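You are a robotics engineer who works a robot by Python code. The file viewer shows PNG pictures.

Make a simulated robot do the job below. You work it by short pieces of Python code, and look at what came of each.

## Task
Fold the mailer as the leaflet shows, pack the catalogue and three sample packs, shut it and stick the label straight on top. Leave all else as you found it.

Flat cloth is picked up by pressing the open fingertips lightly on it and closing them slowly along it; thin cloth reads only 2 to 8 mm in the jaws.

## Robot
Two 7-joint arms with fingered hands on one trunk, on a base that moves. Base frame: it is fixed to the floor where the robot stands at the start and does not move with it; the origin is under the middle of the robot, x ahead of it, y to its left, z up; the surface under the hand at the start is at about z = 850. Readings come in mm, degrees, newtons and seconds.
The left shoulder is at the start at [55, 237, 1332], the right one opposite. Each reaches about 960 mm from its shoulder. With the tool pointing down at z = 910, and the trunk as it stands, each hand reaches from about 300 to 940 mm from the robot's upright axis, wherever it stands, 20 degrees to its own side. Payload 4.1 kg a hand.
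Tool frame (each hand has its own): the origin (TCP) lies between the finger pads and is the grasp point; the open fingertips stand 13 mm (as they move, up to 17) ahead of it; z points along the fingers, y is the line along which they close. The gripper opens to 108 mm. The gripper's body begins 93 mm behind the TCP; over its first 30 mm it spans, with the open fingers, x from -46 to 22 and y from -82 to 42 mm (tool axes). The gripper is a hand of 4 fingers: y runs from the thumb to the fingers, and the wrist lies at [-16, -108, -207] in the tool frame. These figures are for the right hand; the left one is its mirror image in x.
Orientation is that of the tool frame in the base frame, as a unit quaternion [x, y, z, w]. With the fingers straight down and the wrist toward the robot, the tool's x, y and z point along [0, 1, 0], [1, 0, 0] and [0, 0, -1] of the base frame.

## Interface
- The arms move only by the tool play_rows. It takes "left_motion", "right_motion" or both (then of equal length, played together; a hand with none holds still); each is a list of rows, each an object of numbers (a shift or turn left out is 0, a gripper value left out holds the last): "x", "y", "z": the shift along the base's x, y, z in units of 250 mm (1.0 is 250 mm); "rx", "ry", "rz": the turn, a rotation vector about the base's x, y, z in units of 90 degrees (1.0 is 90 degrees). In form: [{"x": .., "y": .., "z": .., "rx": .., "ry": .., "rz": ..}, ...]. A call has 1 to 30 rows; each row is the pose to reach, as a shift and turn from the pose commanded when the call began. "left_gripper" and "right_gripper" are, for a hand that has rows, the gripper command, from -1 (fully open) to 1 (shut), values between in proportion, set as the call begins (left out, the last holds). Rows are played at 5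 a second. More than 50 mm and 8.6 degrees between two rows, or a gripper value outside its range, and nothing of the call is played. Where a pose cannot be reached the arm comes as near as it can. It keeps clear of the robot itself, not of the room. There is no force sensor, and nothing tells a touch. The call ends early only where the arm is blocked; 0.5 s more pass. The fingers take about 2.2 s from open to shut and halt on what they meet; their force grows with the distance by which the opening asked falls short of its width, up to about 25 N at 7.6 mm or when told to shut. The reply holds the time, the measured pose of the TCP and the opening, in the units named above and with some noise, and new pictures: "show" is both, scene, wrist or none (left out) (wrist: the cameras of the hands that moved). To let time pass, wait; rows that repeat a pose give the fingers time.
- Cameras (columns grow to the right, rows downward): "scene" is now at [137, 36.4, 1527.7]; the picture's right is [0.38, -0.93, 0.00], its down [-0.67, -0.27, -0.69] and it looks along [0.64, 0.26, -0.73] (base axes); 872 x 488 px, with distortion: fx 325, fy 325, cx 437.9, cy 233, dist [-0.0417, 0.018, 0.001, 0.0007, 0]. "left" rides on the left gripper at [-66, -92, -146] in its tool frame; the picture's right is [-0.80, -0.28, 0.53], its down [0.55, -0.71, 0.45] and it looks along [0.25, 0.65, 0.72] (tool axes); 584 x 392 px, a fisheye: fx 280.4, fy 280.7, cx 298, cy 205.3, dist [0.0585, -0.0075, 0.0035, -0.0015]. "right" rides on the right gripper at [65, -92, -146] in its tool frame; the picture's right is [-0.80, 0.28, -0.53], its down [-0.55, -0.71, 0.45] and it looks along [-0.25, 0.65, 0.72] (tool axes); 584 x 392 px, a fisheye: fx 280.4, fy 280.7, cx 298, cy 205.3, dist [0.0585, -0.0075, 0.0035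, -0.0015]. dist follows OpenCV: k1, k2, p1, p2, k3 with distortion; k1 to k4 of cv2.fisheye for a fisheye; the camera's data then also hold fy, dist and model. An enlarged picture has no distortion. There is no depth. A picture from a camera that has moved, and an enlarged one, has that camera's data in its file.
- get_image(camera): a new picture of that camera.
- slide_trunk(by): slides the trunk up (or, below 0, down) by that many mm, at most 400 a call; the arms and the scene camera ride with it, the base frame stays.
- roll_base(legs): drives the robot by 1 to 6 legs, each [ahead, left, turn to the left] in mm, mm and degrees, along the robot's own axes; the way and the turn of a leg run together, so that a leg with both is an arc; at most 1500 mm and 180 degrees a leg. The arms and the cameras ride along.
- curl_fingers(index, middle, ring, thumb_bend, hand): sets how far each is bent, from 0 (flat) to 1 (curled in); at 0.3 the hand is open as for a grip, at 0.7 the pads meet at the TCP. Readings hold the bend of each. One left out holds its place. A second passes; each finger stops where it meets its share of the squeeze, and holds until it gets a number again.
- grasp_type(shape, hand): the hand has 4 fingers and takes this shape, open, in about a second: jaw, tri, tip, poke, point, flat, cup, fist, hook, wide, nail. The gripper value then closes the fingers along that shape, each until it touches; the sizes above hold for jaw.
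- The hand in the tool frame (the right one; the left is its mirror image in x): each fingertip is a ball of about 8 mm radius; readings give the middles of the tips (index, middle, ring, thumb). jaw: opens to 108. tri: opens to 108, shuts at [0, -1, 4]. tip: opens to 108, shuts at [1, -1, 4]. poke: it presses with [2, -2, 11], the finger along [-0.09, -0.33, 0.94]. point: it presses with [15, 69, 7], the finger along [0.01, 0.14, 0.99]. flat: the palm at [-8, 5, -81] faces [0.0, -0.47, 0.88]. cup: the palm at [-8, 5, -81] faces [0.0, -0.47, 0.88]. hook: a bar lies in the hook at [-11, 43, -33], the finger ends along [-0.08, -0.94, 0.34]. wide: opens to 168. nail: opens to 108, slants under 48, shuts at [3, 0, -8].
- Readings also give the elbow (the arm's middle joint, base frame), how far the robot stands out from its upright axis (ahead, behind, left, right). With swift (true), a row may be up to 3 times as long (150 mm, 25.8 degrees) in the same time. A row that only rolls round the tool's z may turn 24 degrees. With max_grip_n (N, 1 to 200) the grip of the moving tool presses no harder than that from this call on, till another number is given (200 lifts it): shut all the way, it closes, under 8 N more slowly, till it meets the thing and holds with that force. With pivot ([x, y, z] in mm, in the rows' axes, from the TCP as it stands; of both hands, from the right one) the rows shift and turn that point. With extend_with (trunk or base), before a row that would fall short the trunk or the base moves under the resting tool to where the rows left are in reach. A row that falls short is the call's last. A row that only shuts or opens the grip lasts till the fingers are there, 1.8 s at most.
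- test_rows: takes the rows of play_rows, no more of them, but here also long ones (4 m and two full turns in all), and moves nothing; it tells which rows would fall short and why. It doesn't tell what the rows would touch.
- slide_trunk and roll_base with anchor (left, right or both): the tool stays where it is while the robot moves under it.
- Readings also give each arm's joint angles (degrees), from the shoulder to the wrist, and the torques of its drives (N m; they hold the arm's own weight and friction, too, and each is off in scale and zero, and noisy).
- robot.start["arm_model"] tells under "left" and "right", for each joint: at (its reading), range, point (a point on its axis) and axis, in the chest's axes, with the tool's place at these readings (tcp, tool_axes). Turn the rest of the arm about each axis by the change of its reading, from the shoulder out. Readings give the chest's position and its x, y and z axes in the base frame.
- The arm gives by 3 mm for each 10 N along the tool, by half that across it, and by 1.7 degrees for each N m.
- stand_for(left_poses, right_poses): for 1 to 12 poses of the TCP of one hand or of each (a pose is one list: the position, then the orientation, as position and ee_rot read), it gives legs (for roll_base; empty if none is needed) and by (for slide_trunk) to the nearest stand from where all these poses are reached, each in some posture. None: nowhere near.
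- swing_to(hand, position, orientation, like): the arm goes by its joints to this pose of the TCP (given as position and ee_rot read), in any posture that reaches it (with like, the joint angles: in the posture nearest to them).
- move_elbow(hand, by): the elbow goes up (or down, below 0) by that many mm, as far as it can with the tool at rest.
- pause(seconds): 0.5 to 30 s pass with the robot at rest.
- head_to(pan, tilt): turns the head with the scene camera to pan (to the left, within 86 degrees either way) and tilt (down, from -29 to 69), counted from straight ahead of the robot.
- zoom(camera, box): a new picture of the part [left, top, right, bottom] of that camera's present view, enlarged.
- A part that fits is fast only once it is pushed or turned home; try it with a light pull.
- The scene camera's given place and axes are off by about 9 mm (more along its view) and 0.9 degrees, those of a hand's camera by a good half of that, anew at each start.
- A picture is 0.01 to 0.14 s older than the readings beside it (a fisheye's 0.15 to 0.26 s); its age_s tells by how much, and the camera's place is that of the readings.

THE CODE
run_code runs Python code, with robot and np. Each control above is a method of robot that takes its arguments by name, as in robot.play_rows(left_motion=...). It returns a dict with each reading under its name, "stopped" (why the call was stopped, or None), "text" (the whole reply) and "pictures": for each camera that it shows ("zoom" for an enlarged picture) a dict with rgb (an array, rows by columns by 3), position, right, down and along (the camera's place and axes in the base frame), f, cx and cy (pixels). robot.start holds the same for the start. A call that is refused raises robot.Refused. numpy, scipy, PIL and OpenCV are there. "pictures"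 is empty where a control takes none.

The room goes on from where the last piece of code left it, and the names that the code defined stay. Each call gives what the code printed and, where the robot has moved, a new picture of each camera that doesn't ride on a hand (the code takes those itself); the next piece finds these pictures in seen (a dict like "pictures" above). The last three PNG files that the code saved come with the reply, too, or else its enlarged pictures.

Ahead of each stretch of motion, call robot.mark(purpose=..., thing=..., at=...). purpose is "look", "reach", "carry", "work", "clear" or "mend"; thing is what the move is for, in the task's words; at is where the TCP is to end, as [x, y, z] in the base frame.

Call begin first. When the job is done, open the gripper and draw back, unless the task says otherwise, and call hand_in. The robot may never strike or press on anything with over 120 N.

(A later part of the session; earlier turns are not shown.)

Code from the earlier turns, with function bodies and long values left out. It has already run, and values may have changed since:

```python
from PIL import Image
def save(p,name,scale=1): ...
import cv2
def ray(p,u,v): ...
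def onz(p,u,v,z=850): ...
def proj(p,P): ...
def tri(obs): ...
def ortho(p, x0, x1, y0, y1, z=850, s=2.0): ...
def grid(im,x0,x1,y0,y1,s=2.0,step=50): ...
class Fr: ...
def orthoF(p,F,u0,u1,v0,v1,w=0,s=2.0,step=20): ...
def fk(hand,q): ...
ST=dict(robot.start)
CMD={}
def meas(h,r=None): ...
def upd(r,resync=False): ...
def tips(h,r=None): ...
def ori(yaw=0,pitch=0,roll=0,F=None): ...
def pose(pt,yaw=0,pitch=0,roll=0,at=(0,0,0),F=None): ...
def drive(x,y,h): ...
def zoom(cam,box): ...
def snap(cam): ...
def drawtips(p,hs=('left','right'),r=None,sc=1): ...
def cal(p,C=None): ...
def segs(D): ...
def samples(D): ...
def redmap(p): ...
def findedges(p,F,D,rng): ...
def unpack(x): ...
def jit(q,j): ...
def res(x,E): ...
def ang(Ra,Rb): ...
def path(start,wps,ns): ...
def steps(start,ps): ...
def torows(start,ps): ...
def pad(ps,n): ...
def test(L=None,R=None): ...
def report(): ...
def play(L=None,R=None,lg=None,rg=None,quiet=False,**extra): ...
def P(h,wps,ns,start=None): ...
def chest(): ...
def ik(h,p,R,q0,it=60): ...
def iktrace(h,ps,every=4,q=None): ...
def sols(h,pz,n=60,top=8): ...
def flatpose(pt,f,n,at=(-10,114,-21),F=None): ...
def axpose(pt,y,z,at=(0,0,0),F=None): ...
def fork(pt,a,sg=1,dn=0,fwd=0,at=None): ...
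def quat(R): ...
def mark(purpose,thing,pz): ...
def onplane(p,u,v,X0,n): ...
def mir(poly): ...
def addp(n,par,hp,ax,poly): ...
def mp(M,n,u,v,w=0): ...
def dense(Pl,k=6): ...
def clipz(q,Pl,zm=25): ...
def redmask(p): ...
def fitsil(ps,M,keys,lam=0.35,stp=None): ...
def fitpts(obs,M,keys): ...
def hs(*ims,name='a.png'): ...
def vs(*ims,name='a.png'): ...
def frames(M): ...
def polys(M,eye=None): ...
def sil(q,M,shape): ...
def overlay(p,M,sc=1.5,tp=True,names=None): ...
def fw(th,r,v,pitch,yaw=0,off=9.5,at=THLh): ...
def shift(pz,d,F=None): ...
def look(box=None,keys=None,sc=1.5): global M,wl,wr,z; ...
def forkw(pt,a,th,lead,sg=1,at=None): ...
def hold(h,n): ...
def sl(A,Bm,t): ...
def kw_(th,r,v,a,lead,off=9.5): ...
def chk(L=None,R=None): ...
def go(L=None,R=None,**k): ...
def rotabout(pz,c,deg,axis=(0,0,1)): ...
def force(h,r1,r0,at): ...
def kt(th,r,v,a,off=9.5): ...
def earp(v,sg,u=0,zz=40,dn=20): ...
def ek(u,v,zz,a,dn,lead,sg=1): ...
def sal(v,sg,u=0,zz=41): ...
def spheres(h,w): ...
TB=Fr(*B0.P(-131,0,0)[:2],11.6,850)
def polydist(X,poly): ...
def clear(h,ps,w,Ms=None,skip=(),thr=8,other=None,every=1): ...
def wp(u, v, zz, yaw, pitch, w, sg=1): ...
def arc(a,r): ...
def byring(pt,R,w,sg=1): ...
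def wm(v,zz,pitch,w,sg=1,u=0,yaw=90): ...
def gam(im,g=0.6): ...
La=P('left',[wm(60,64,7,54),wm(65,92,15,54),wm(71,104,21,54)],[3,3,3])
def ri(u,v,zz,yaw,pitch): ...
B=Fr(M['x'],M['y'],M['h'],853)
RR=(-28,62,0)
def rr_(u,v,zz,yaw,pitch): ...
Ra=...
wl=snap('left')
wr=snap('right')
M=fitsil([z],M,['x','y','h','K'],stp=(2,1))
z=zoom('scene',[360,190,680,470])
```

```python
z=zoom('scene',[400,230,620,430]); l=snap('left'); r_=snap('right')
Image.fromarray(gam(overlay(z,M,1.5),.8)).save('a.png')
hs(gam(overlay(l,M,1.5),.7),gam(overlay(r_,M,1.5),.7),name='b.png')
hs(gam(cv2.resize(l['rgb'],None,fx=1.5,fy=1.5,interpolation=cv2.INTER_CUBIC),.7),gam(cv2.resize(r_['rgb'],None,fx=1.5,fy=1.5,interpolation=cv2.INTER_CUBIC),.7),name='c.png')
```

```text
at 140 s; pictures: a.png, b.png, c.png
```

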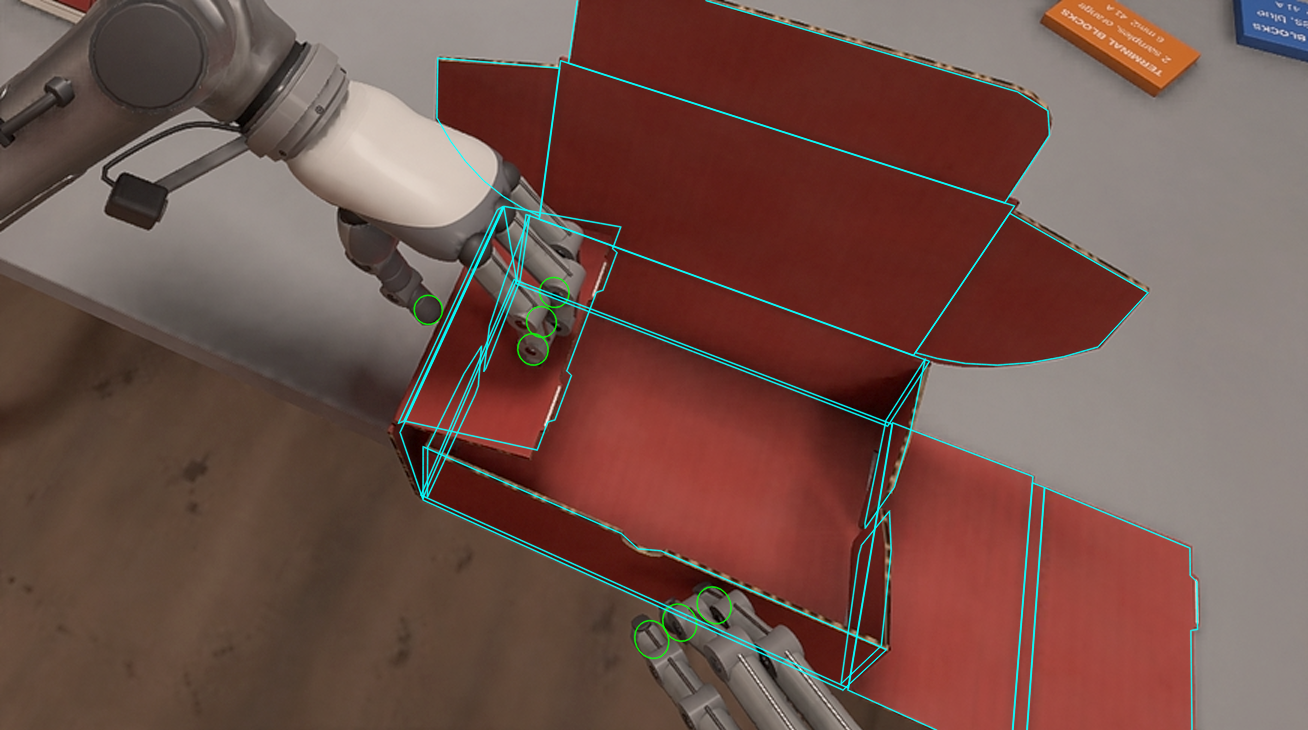

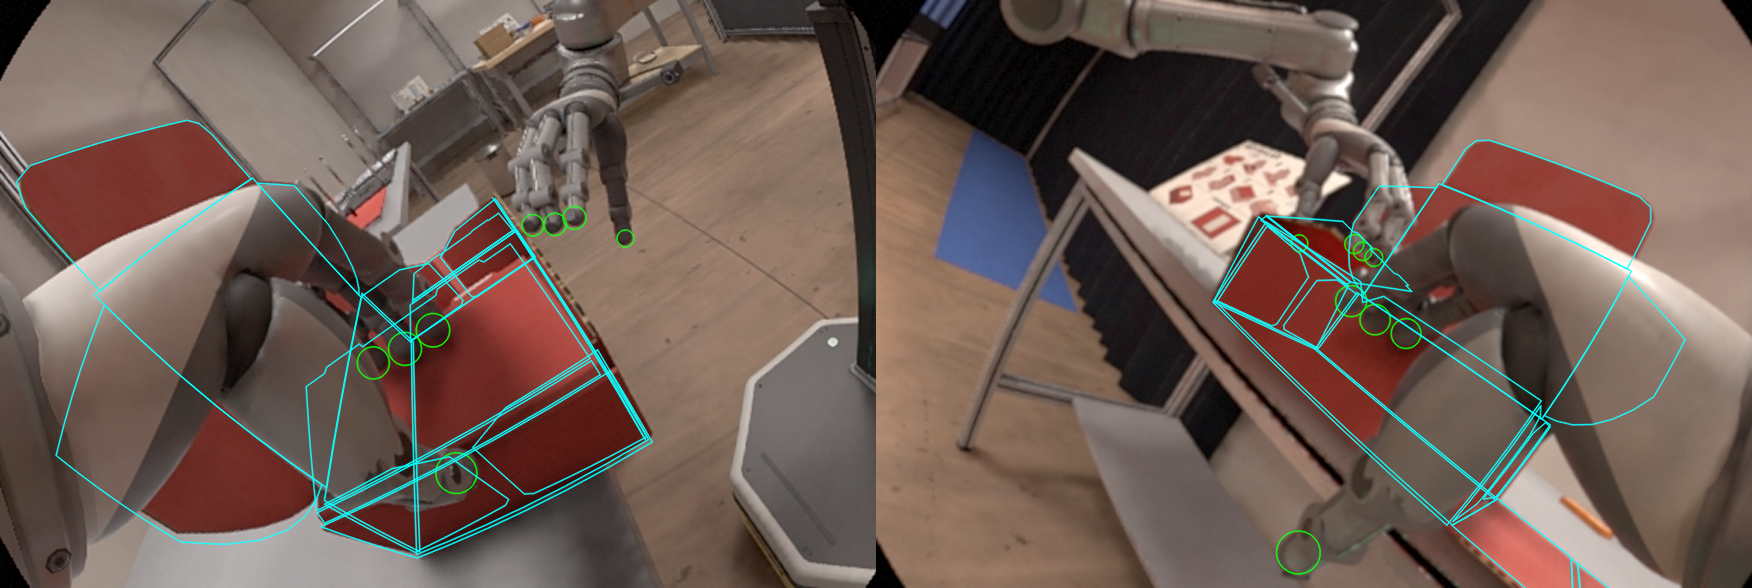

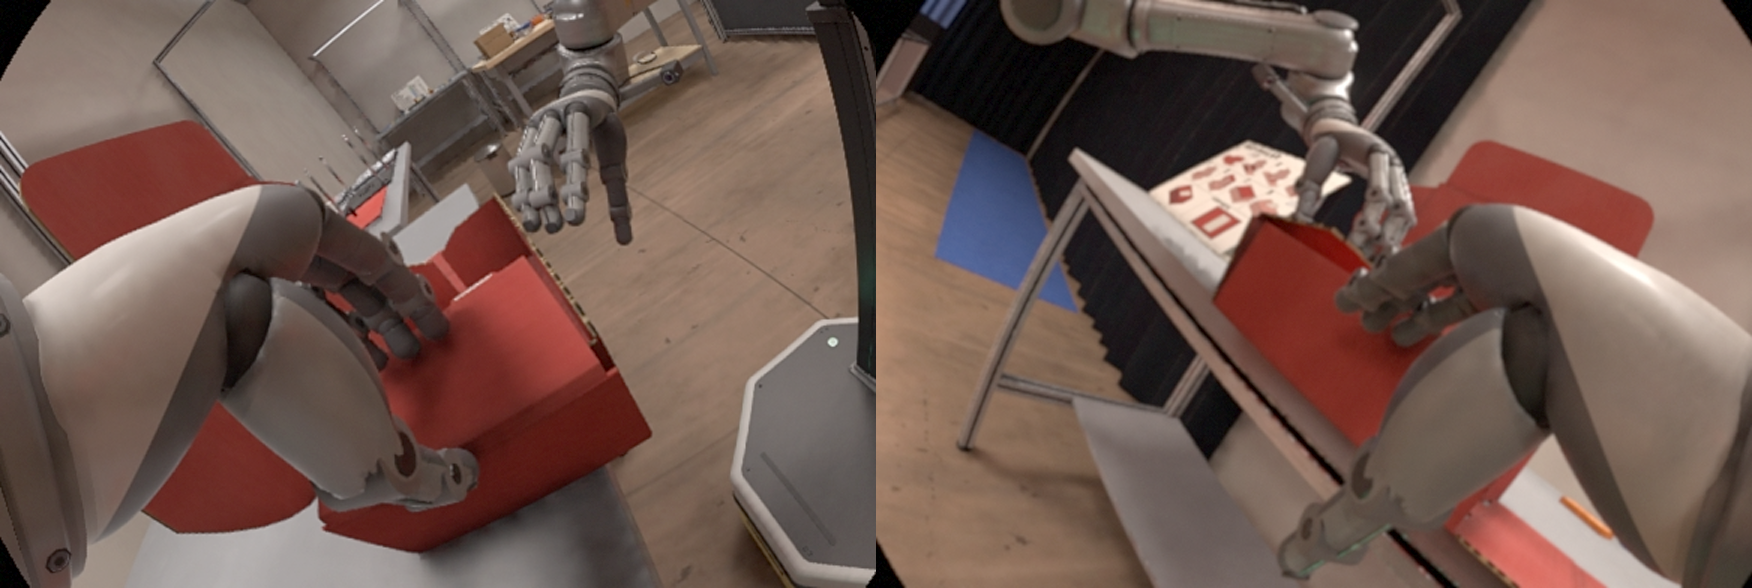

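```python
B=Fr(325.6,-57.7,11.9,853)
M['oL']=77; M['sL']=42;M['iL']=42
print('corner in TB',TB.inv(B.P(-70.7,-278.8,0)),TB.inv(B.P(-77.5,-197,0)),TB.inv(B.P(-76.5,119,0)))
print('cam in B',B.inv(cal(z)['position']))
Lp=P('left',[wm(65,92,15,54),wm(61,63,7,54),wm(61,44,3,54)],[3,4,3])
Rp=P('right',[wp(-100,62,62,53,45,108,-1),wp(-108,200,28,58,48,108,-1),wp(-92,286,-20,60,50,108,-1)],[2,4,4])
chk(Lp,Rp)
clear('right',Rp,108)
clear('left',Lp,54,skip=('iL','sL'))
```

```text
corner in TB [ -19.84747857 -293.97194265    3.        ] [ -27.0756872  -212.20866849    3.        ] [-27.73026548 103.79223582   3.        ]
cam in B [-314.55010215   20.16415113  677.06299448]
left 10 [6.8 2.2]
right 10 [42.9  1.6]
every row is in reach
   right F 0:rngT+7
   left oL 0:thT-3 1:thT-5 2:thT-5 3:thT-5 4:thT-6 5:thT-6 6:thI-8 7:thI-10 8:thI-10 9:thI-10
   left eFL 5:thT+7 6:thT+7 7:thT+7 8:thT+7 9:thT+7
at 140 s; pictures: scene
```

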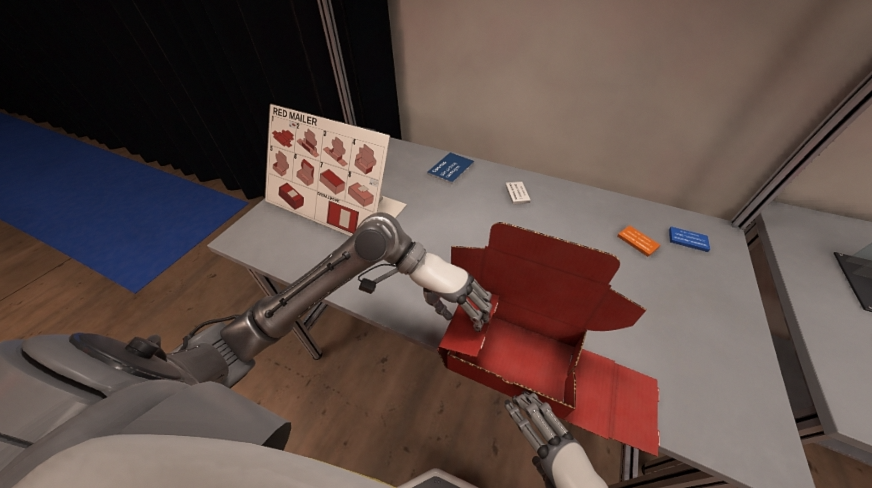

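```python
r0=dict(ST)
mark('work','mailer: left inner side panel',Lp[-1])
r1=go(Lp,Rp)
print(force('left',r1,r0,(10,35,4)))
z=zoom('scene',[400,230,620,430]); l=snap('left'); r_=snap('right')
M2=dict(M,oL=88,sL=66,iL=66)
Image.fromarray(gam(overlay(z,M2,1.5),.8)).save('a.png')
hs(gam(cv2.resize(l['rgb'],None,fx=1.5,fy=1.5,interpolation=cv2.INTER_CUBIC),.7),gam(cv2.resize(r_['rgb'],None,fx=1.5,fy=1.5,interpolation=cv2.INTER_CUBIC),.7),name='c.png')
```

```text
left 10 [6.8 2.2]
right 10 [42.9  1.6]
every row is in reach
t 143.0
left tcpB [-9.3 97.6 45.3] errB [ 0.7  1.4 -0.9] ang 0.2 w 54.6 q [15.7, 32.4, -33.8, 125.0, 63.5, -80.8, -35.5] elbB [-259.  417.  162.]
   tipsB [[-16.7, 62.4, 43.2], [1.0, 63.4, 42.1], [17.9, 63.0, 46.7], [-6.4, 132.3, 40.6]] bend [0.5, 0.5, 0.5, 0.49]
right tcpB [-136.3 -304.8  -68.2] errB [-0.5  1.9 -0.7] ang 0.4 w 108.3 q [-28.8, 32.6, 5.9, 94.5, 130.5, -69.1, -110.3] elbB [-511. -456.  184.]
   tipsB [[-121.9, -264.5, -23.8], [-107.4, -272.6, -24.4], [-92.5, -283.5, -21.1], [-149.6, -340.5, -116.1]] bend [0.3, 0.3, 0.3, 0.3]
(array([-2.5,  0.1,  2.7]), array([ 0.9, -2. , -0.2, -0.5, -0.9, -0.2, -0.1]), array([ 0.9, -2.4, -0.5,  0.7, -0.3, -0.2, -0. ]))
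at 143 s; pictures: scene, a.png, c.png
```

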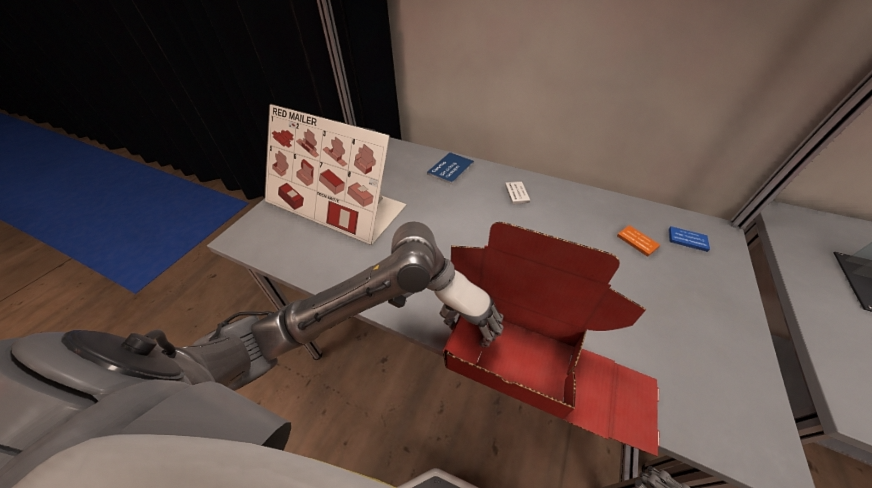

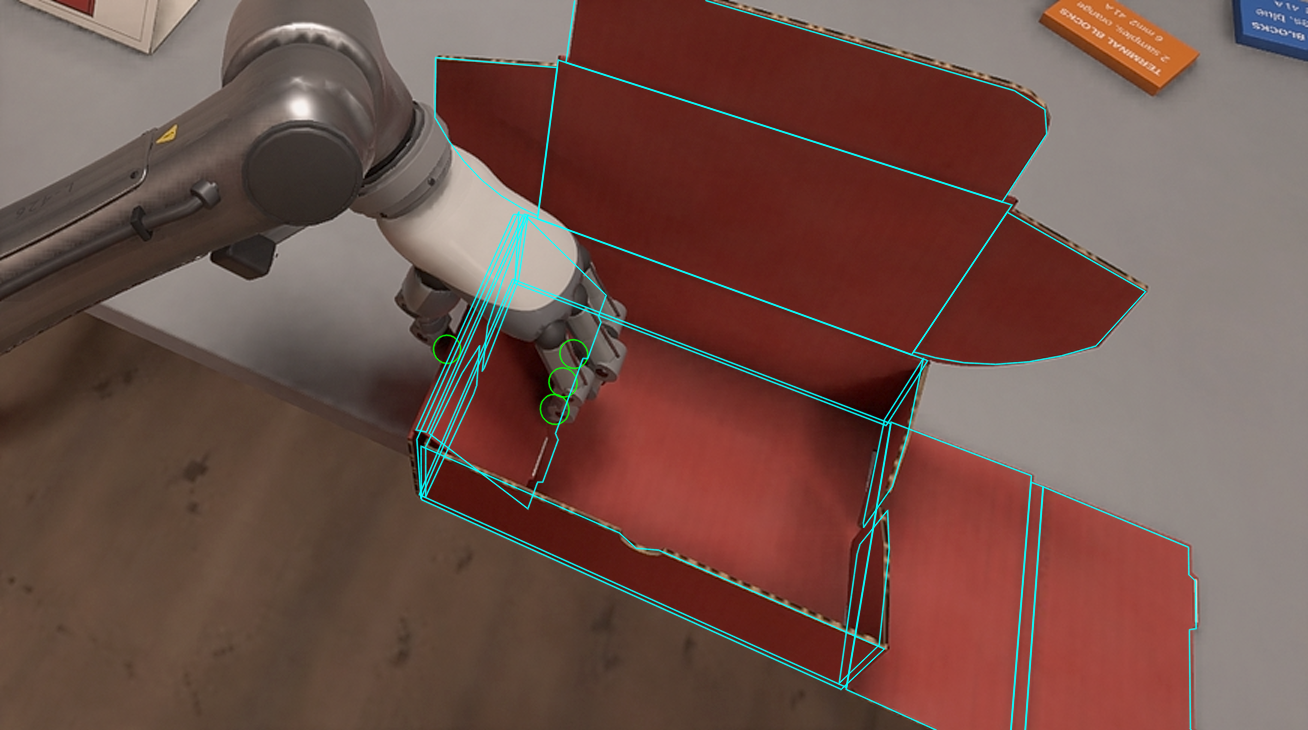

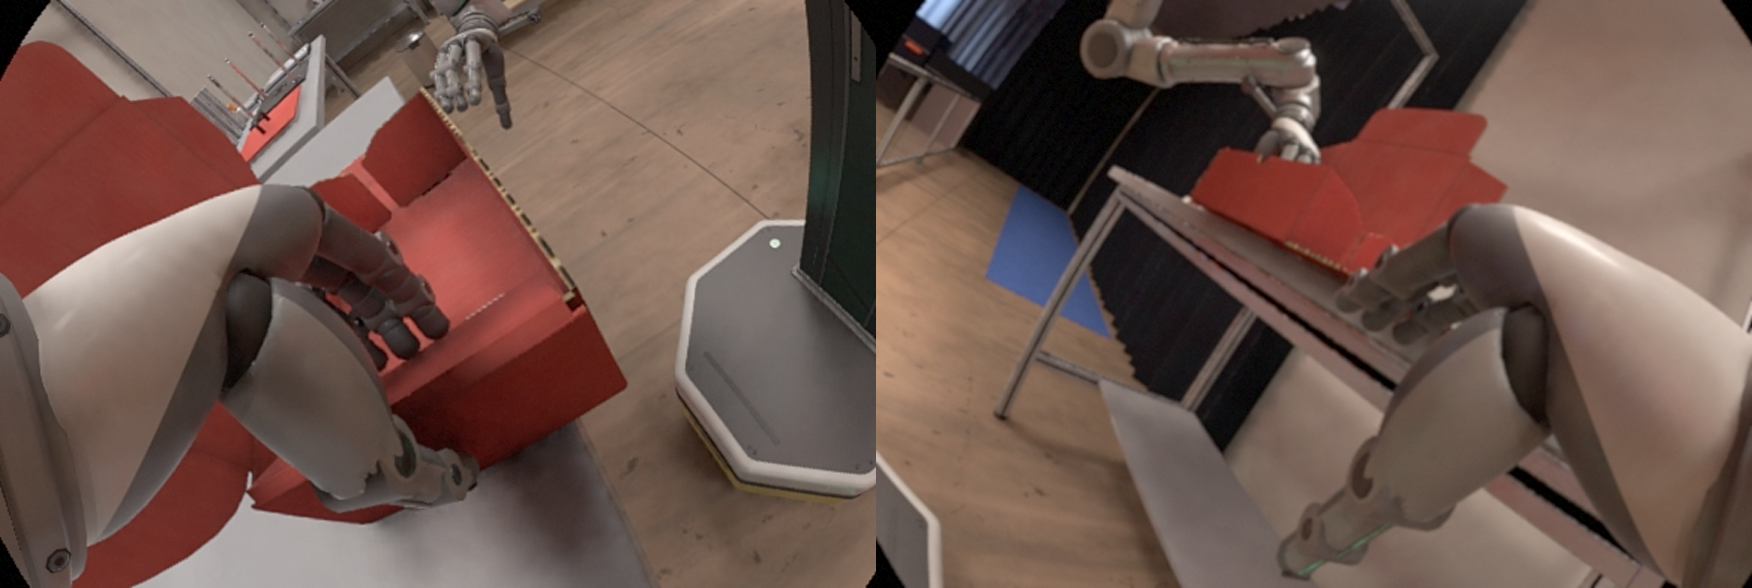

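```python
mark('work','mailer: left inner side panel, tabs into slots',CMD['left'])
r2=upd(robot.curl_fingers(index=0.86,middle=0.86,ring=0.86,hand='left'))
print(r2['text'][:300]); report()
z=zoom('scene',[400,230,620,430]); l=snap('left'); r_=snap('right')
M2=dict(M,oL=90,sL=90,iL=90)
Image.fromarray(gam(overlay(z,M2,1.5),.8)).save('a.png')
hs(gam(cv2.resize(l['rgb'],None,fx=1.5,fy=1.5,interpolation=cv2.INTER_CUBIC),.7),gam(cv2.resize(r_['rgb'],None,fx=1.5,fy=1.5,interpolation=cv2.INTER_CUBIC),.7),name='c.png')
```

```text
t: 144.3
left_position: [296.6, 35.7, 898.5]
left_ee_rot: [0.994, 0.104, 0.003, 0.027]
left_gripper_width: 32.9
left_shape: fingers
left_bend: [0.72, 0.55, 0.75, 0.55]
left_fingertips: [[-8.5, 8.4, -1.4], [8.8, 26.5, 5.5], [28.2, -1.2, -12.3], [4.7, -37.7, 2.4]]
left_joint angles: [15.8, 32.4, -33.9
left tcpB [-9.1 97.4 45.5] errB [ 0.9  1.2 -0.7] ang 0.1 w 32.9 q [15.8, 32.4, -33.9, 125.0, 63.4, -80.9, -35.5] elbB [-259.  420.  159.]
   tipsB [[-17.6, 89.1, 47.4], [-0.3, 70.6, 41.5], [19.1, 99.3, 57.7], [-4.4, 134.9, 41.1]] bend [0.72, 0.55, 0.75, 0.55]
right tcpB [-136.2 -304.9  -68.3] errB [-0.4  1.9 -0.8] ang 0.4 w 108.3 q [-28.8, 32.6, 5.9, 94.5, 130.5, -69.1, -110.3] elbB [-511. -456.  184.]
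   tipsB [[-121.7, -264.6, -23.9], [-107.2, -272.7, -24.5], [-92.3, -283.6, -21.2], [-149.6, -340.5, -116.2]] bend [0.3, 0.3, 0.3, 0.3]
at 144 s; pictures: scene, a.png, c.png
```

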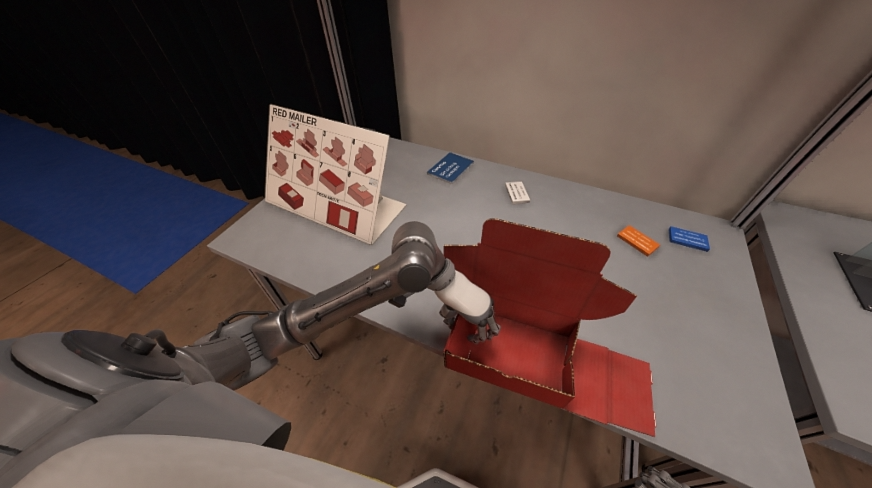

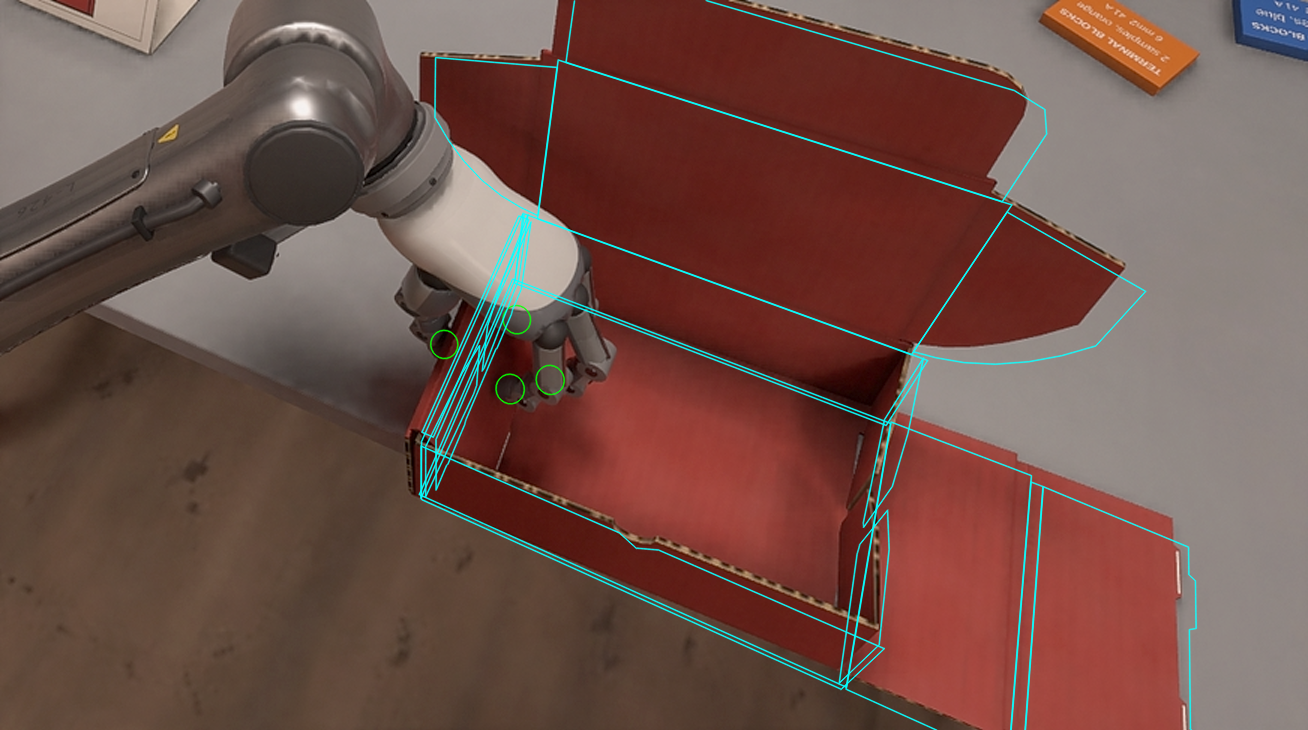

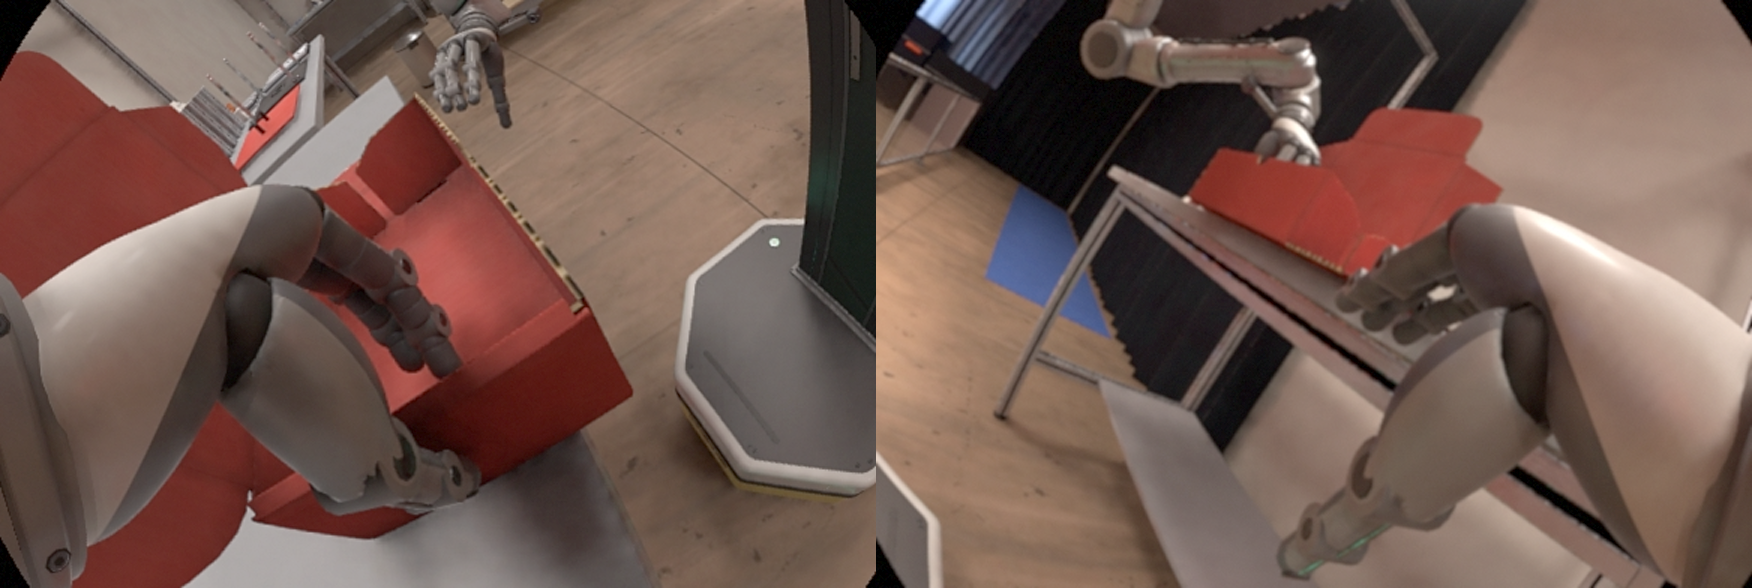

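```python
rr=robot.get_image(camera='left'); print([k for k in rr.keys()]); 
if 'left_bend' in rr: upd(rr); report()
zz=zoom('scene',[360,190,680,470])
M=dict(M,oL=88,sL=78,iL=78)
M=fitsil([zz,snap('left')],M,['x','y','h'])
M=fitsil([zz,snap('left')],M,['x','y','h','F','K','oL'])
z=zoom('scene',[420,270,540,380])
Image.fromarray(gam(overlay(z,M,1.5),.6)).save('a.png')
Image.fromarray(gam(z['rgb'],.6)).resize((1308,732)).save('b.png')
hs(gam(overlay(l,M,1.5),.7),gam(overlay(zz,M,1),.7),name='c.png')
```

```text
['stopped', 'text', 'taken', 'pictures']
{'x': 329.8, 'y': -50.3, 'h': 15.1} 0.4799
{'x': 331.7, 'y': -49.3, 'h': 15.1, 'F': 86.8, 'K': 87.2, 'oL': 88.8} 0.4739
at 144 s; pictures: a.png, b.png, c.png
```

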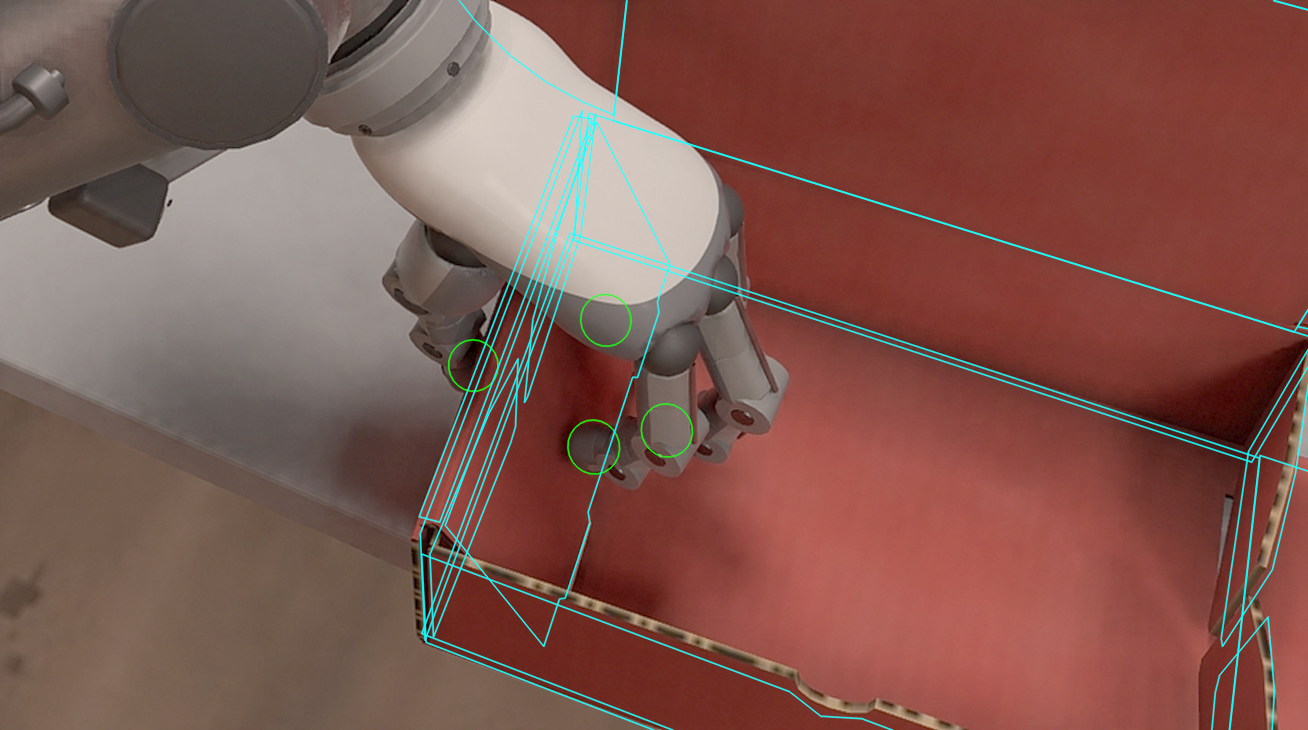

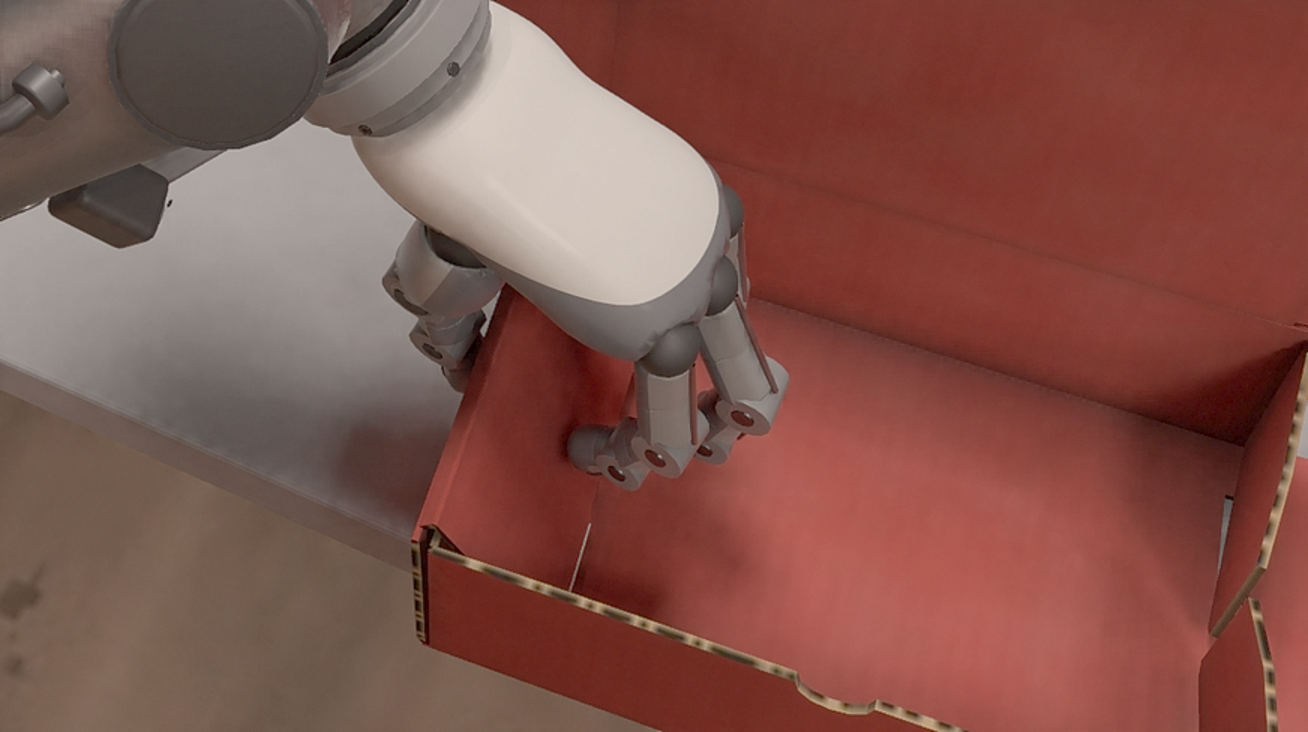

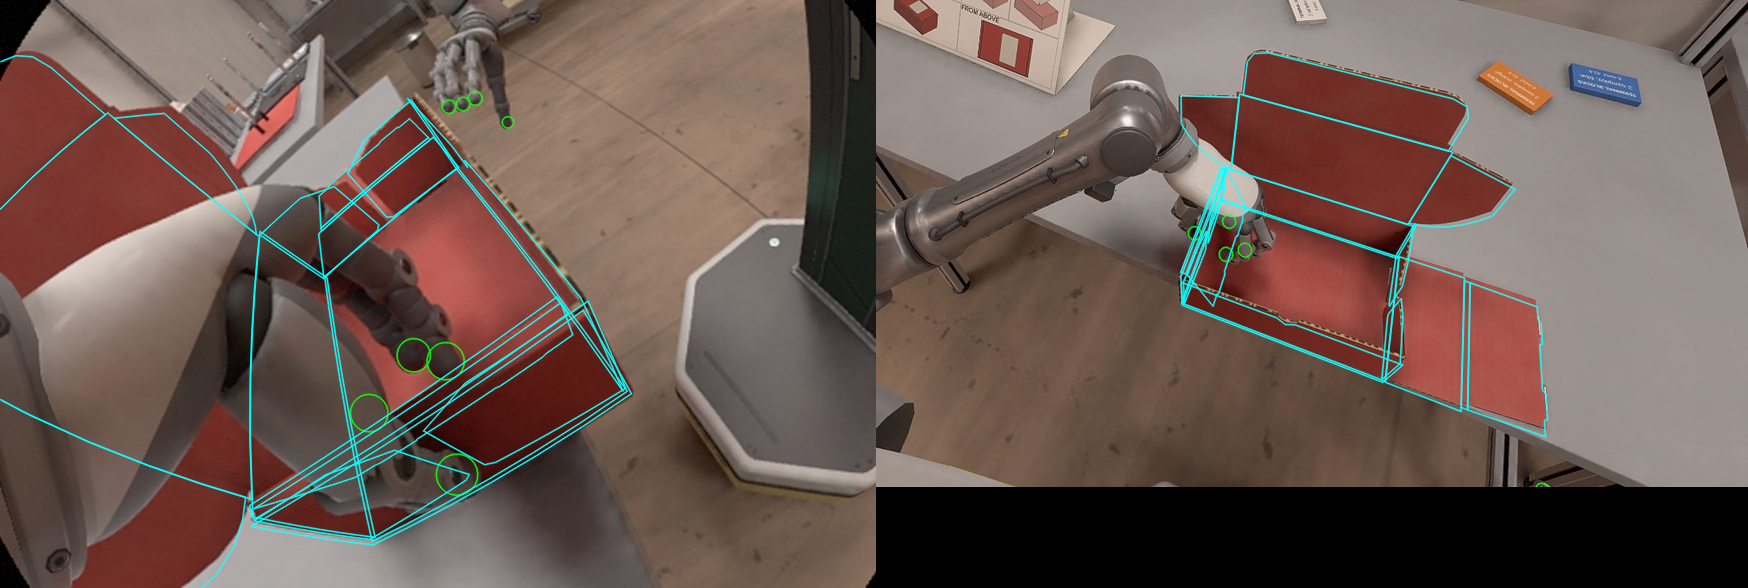

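```python
Bn=Fr(330.7,-49.8,15.1,853)
print(B.inv(Bn.P(-8,116,0)))
T=pose((-9,121,25),-95,1)
Lp=P('left',[T],[5])+[T]*3
r0=dict(ST)
mark('work','mailer: left inner side panel, tabs into slots',T)
r1=go(Lp,None,lg=1)
print(ST['left_shape'],force('left',r1,r0,(0,0,4)))
z=zoom('scene',[420,270,540,380]); l=snap('left'); zz=zoom('scene',[360,190,680,470])
M=dict(M,oL=90,sL=90,iL=90,F=88)
M=fitsil([zz,l],M,['x','y','h'])
Image.fromarray(gam(z['rgb'],.6)).resize((1308,732)).save('b.png')
hs(gam(overlay(l,M,1.5),.7),gam(overlay(zz,M,1),.7),name='c.png')
```

```text
[ -7.8434118  122.05113624   0.        ]
left 8 [8.3 1.4]
every row is in reach
t 147.3
left tcpB [ -8.3 121.8  25.1] errB [0.7 0.8 0.1] ang 0.3 w 5.1 q [16.4, 34.9, -34.5, 121.9, 66.9, -81.2, -42.4] elbB [-259.  433.  172.]
   tipsB [[-15.3, 116.0, 20.6], [1.8, 116.6, 21.3], [17.3, 109.4, 26.3], [-7.3, 137.1, 23.2]] bend [0.7, 0.71, 0.69, 0.64]
right tcpB [-136.2 -304.8  -68.2] errB [-0.4  2.  -0.7] ang 0.4 w 108.3 q [-28.8, 32.6, 5.9, 94.5, 130.5, -69.1, -110.3] elbB [-511. -456.  184.]
   tipsB [[-121.7, -264.5, -23.8], [-107.2, -272.6, -24.4], [-92.3, -283.5, -21.1], [-149.6, -340.4, -116.1]] bend [0.3, 0.3, 0.3, 0.3]
wide (array([ 0.6, -0.3, -1.7]), array([ 0.6,  0.4,  0.7,  0. ,  0.3, -0. , -0.1]), array([ 0.3,  0.5,  0.4, -0.5,  0.2,  0. , -0.1]))
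{'x': 334.8, 'y': -45.0, 'h': 17.0} 0.5004
at 147 s; pictures: scene, b.png, c.png
```

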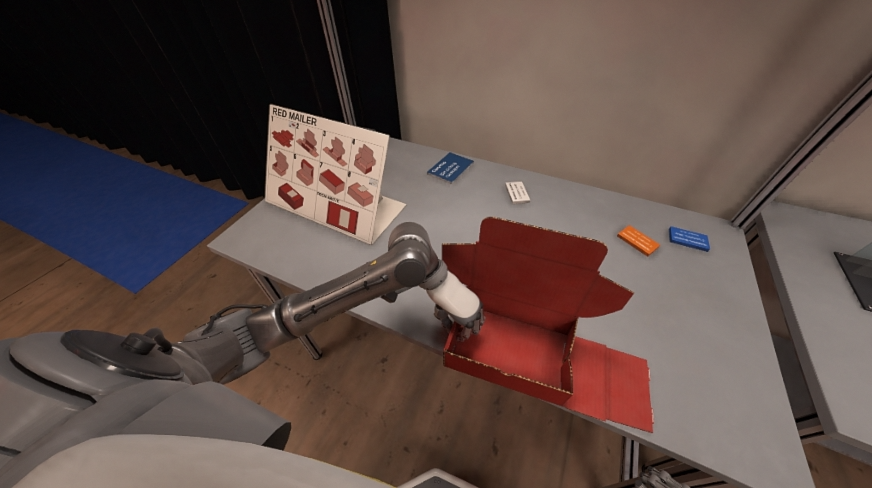

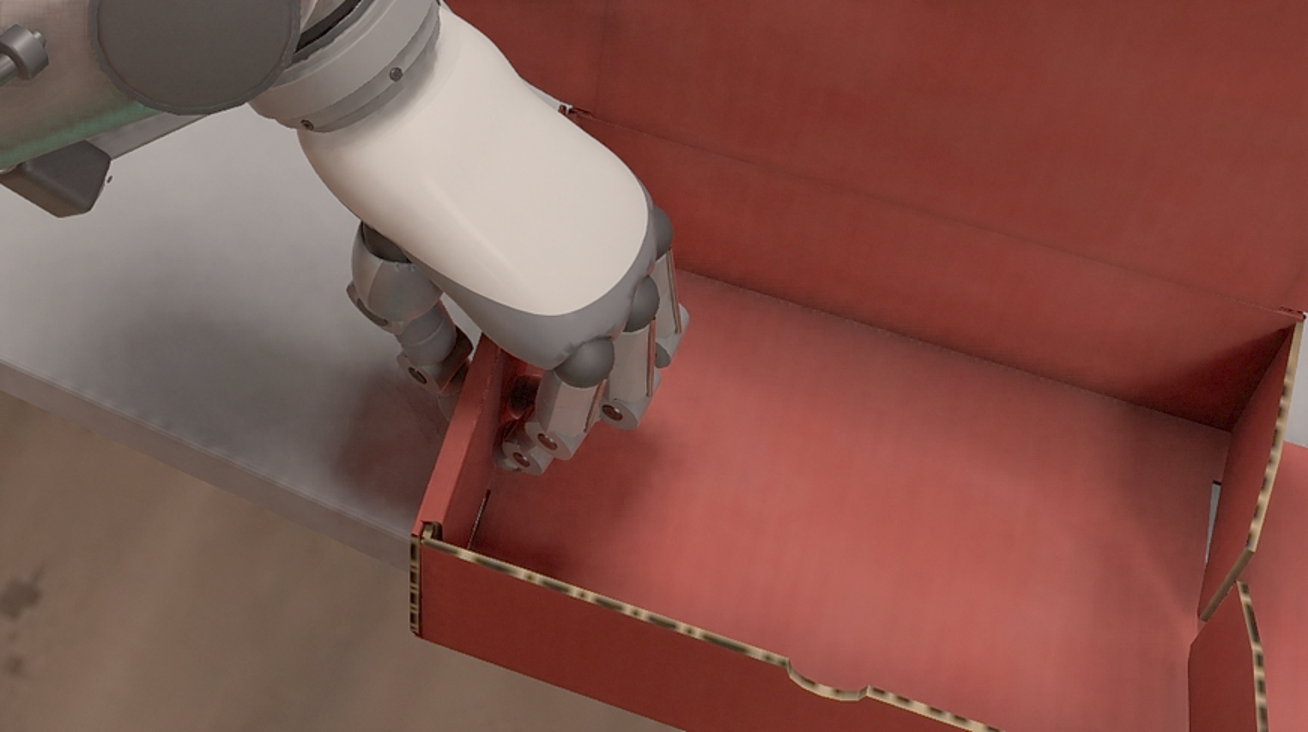

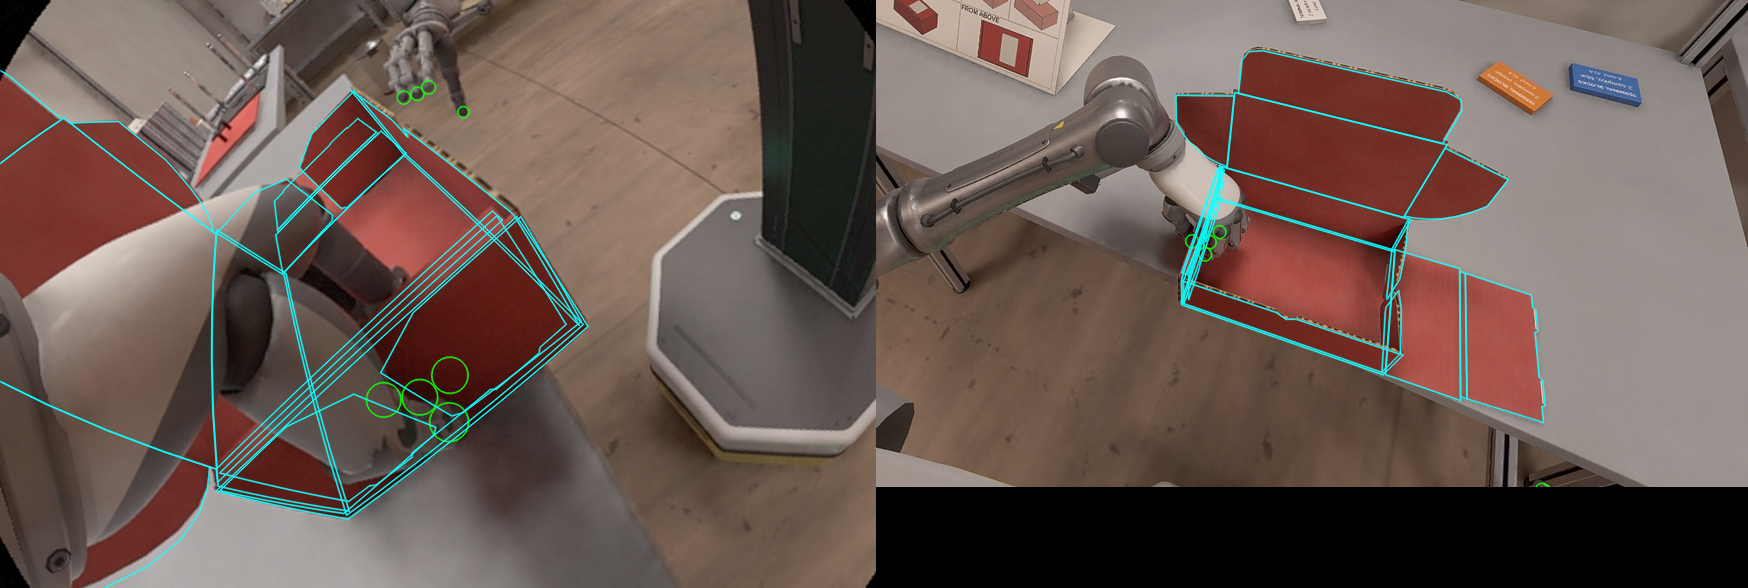

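```python
Bn=Fr(M['x'],M['y'],M['h'],853)
def carry(pz,F0,F1):  # hand pose that moves frame F0 to F1
    return (F1.P(F0.inv(pz[0])),F1.R@F0.R.T@pz[1])
pv=Bn.P(-8,116,0); h1=10.0
Ft=Fr(0,0,h1,853); o=pv-Ft.R@np.array([-8,116,0.]); Ft=Fr(o[0],o[1],h1,853)
print(o,'corners in TB',TB.inv(Ft.P(-70.7,-278.8,0)),TB.inv(Ft.P(-76.5,119,0)))
T=carry(CMD['left'],Bn,Ft)
mark('work','mailer',T)
r1=go(P('left',[T],[3]),None)
l=snap('left'); zz=zoom('scene',[360,190,680,470])
M=dict(M,x=o[0],y=o[1],h=h1)
M=fitsil([zz,l],M,['x','y','h'])
hs(gam(overlay(l,M,1.5),.7),gam(overlay(zz,M,1),.7),name='c.png')
```

```text
[321.27251616 -49.28160234 853.        ] corners in TB [ -31.6115646  -282.40620649    3.        ] [-26.30207538 115.40064277   3.        ]
left 3 [0.3 2.9]
every row is in reach
t 148.4
left tcpB [ -9.  122.8  24.8] errB [ 0.5  1.5 -0.2] ang 0.3 w 2.1 q [18.9, 35.6, -35.6, 120.1, 71.3, -83.0, -48.0] elbB [-238.  438.  178.]
   tipsB [[-17.3, 121.6, 20.2], [-0.0, 115.6, 20.9], [16.4, 111.0, 26.7], [-6.1, 137.8, 22.9]] bend [0.71, 0.71, 0.71, 0.64]
right tcpB [-136.2 -304.7  -68.1] errB [-0.5  2.1 -0.6] ang 0.4 w 108.3 q [-28.8, 32.6, 5.9, 94.5, 130.5, -69.2, -110.3] elbB [-511. -456.  184.]
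   tipsB [[-121.9, -264.4, -23.6], [-107.4, -272.5, -24.2], [-92.5, -283.5, -20.9], [-149.5, -340.2, -116.1]] bend [0.3, 0.3, 0.3, 0.3]
{'x': 298.7, 'y': -52.5, 'h': -1.1} 0.4199
at 148 s; pictures: scene, c.png
```

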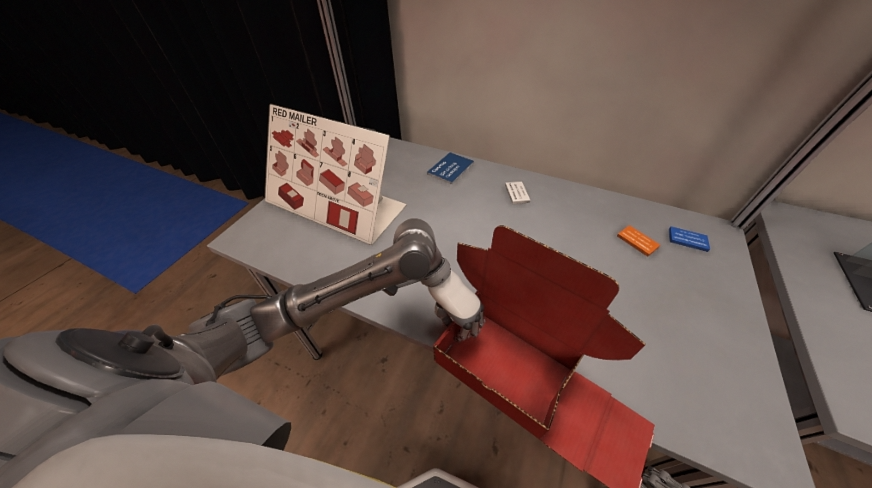

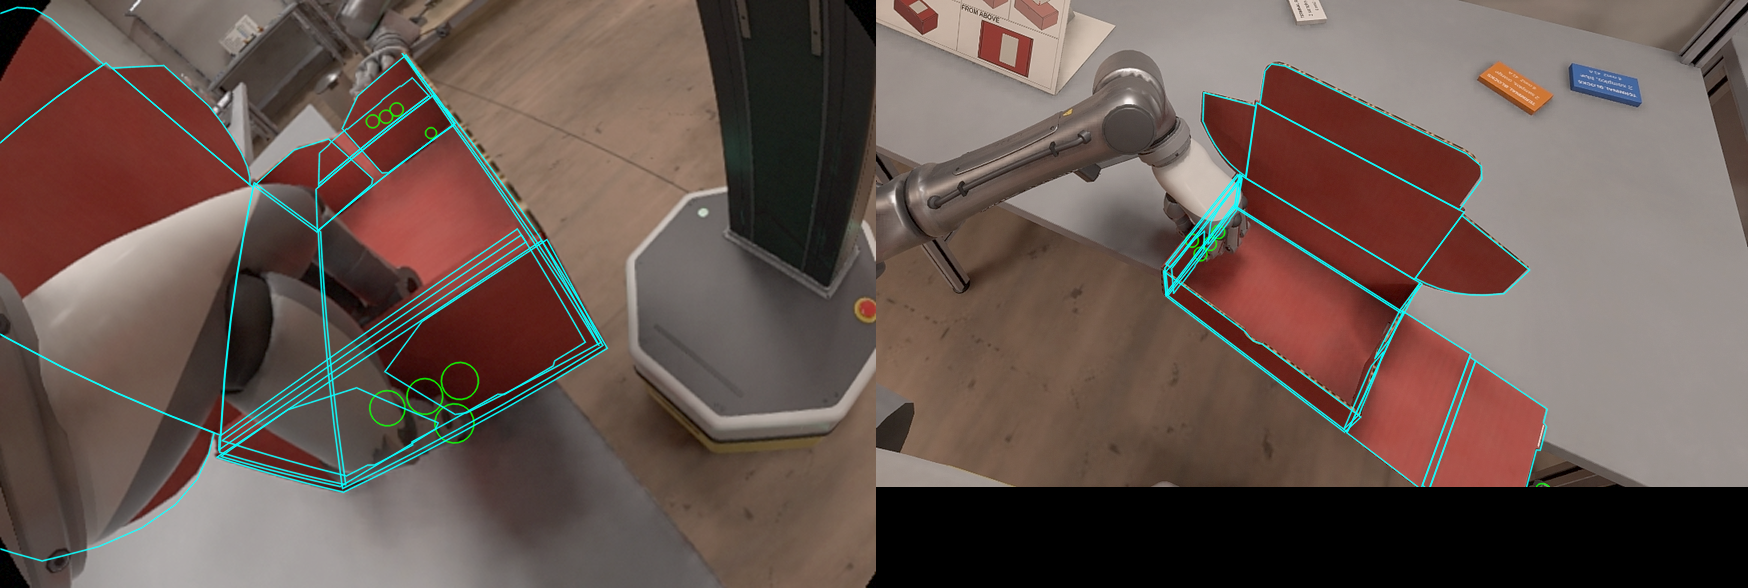

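```python
Bn=Fr(M['x'],M['y'],M['h'],853)
T=carry(CMD['left'],Bn,Ft)
mark('mend','mailer',T)
r1=go(P('left',[T],[4]),None)
l=snap('left'); zz=zoom('scene',[360,190,680,470])
M=dict(M,x=o[0],y=o[1],h=h1)
M=fitsil([zz,l],M,['x','y','h'])
hs(gam(overlay(l,M,1.5),.7),gam(overlay(zz,M,1),.7),name='c.png')
```

```text
left 4 [0.4 3.4]
every row is in reach
t 149.7
left tcpB [ -7.9 121.2  25.8] errB [0.4 0.4 0.8] ang 0.2 w 2.4 q [15.0, 34.2, -34.0, 122.9, 63.5, -80.6, -38.9] elbB [-265.  430.  166.]
   tipsB [[-14.1, 116.3, 21.8], [1.3, 117.8, 21.7], [19.2, 116.0, 27.4], [-8.0, 136.5, 23.9]] bend [0.71, 0.71, 0.71, 0.63]
right tcpB [-136.2 -304.8  -68.2] errB [-0.4  2.  -0.7] ang 0.4 w 108.3 q [-28.8, 32.6, 5.8, 94.4, 130.5, -69.2, -110.4] elbB [-511. -456.  184.]
   tipsB [[-121.9, -264.5, -23.7], [-107.4, -272.6, -24.3], [-92.4, -283.6, -21.0], [-149.4, -340.3, -116.2]] bend [0.3, 0.3, 0.3, 0.3]
{'x': 319.8, 'y': -49.4, 'h': 10.1} 0.5048
at 150 s; pictures: scene, c.png
```

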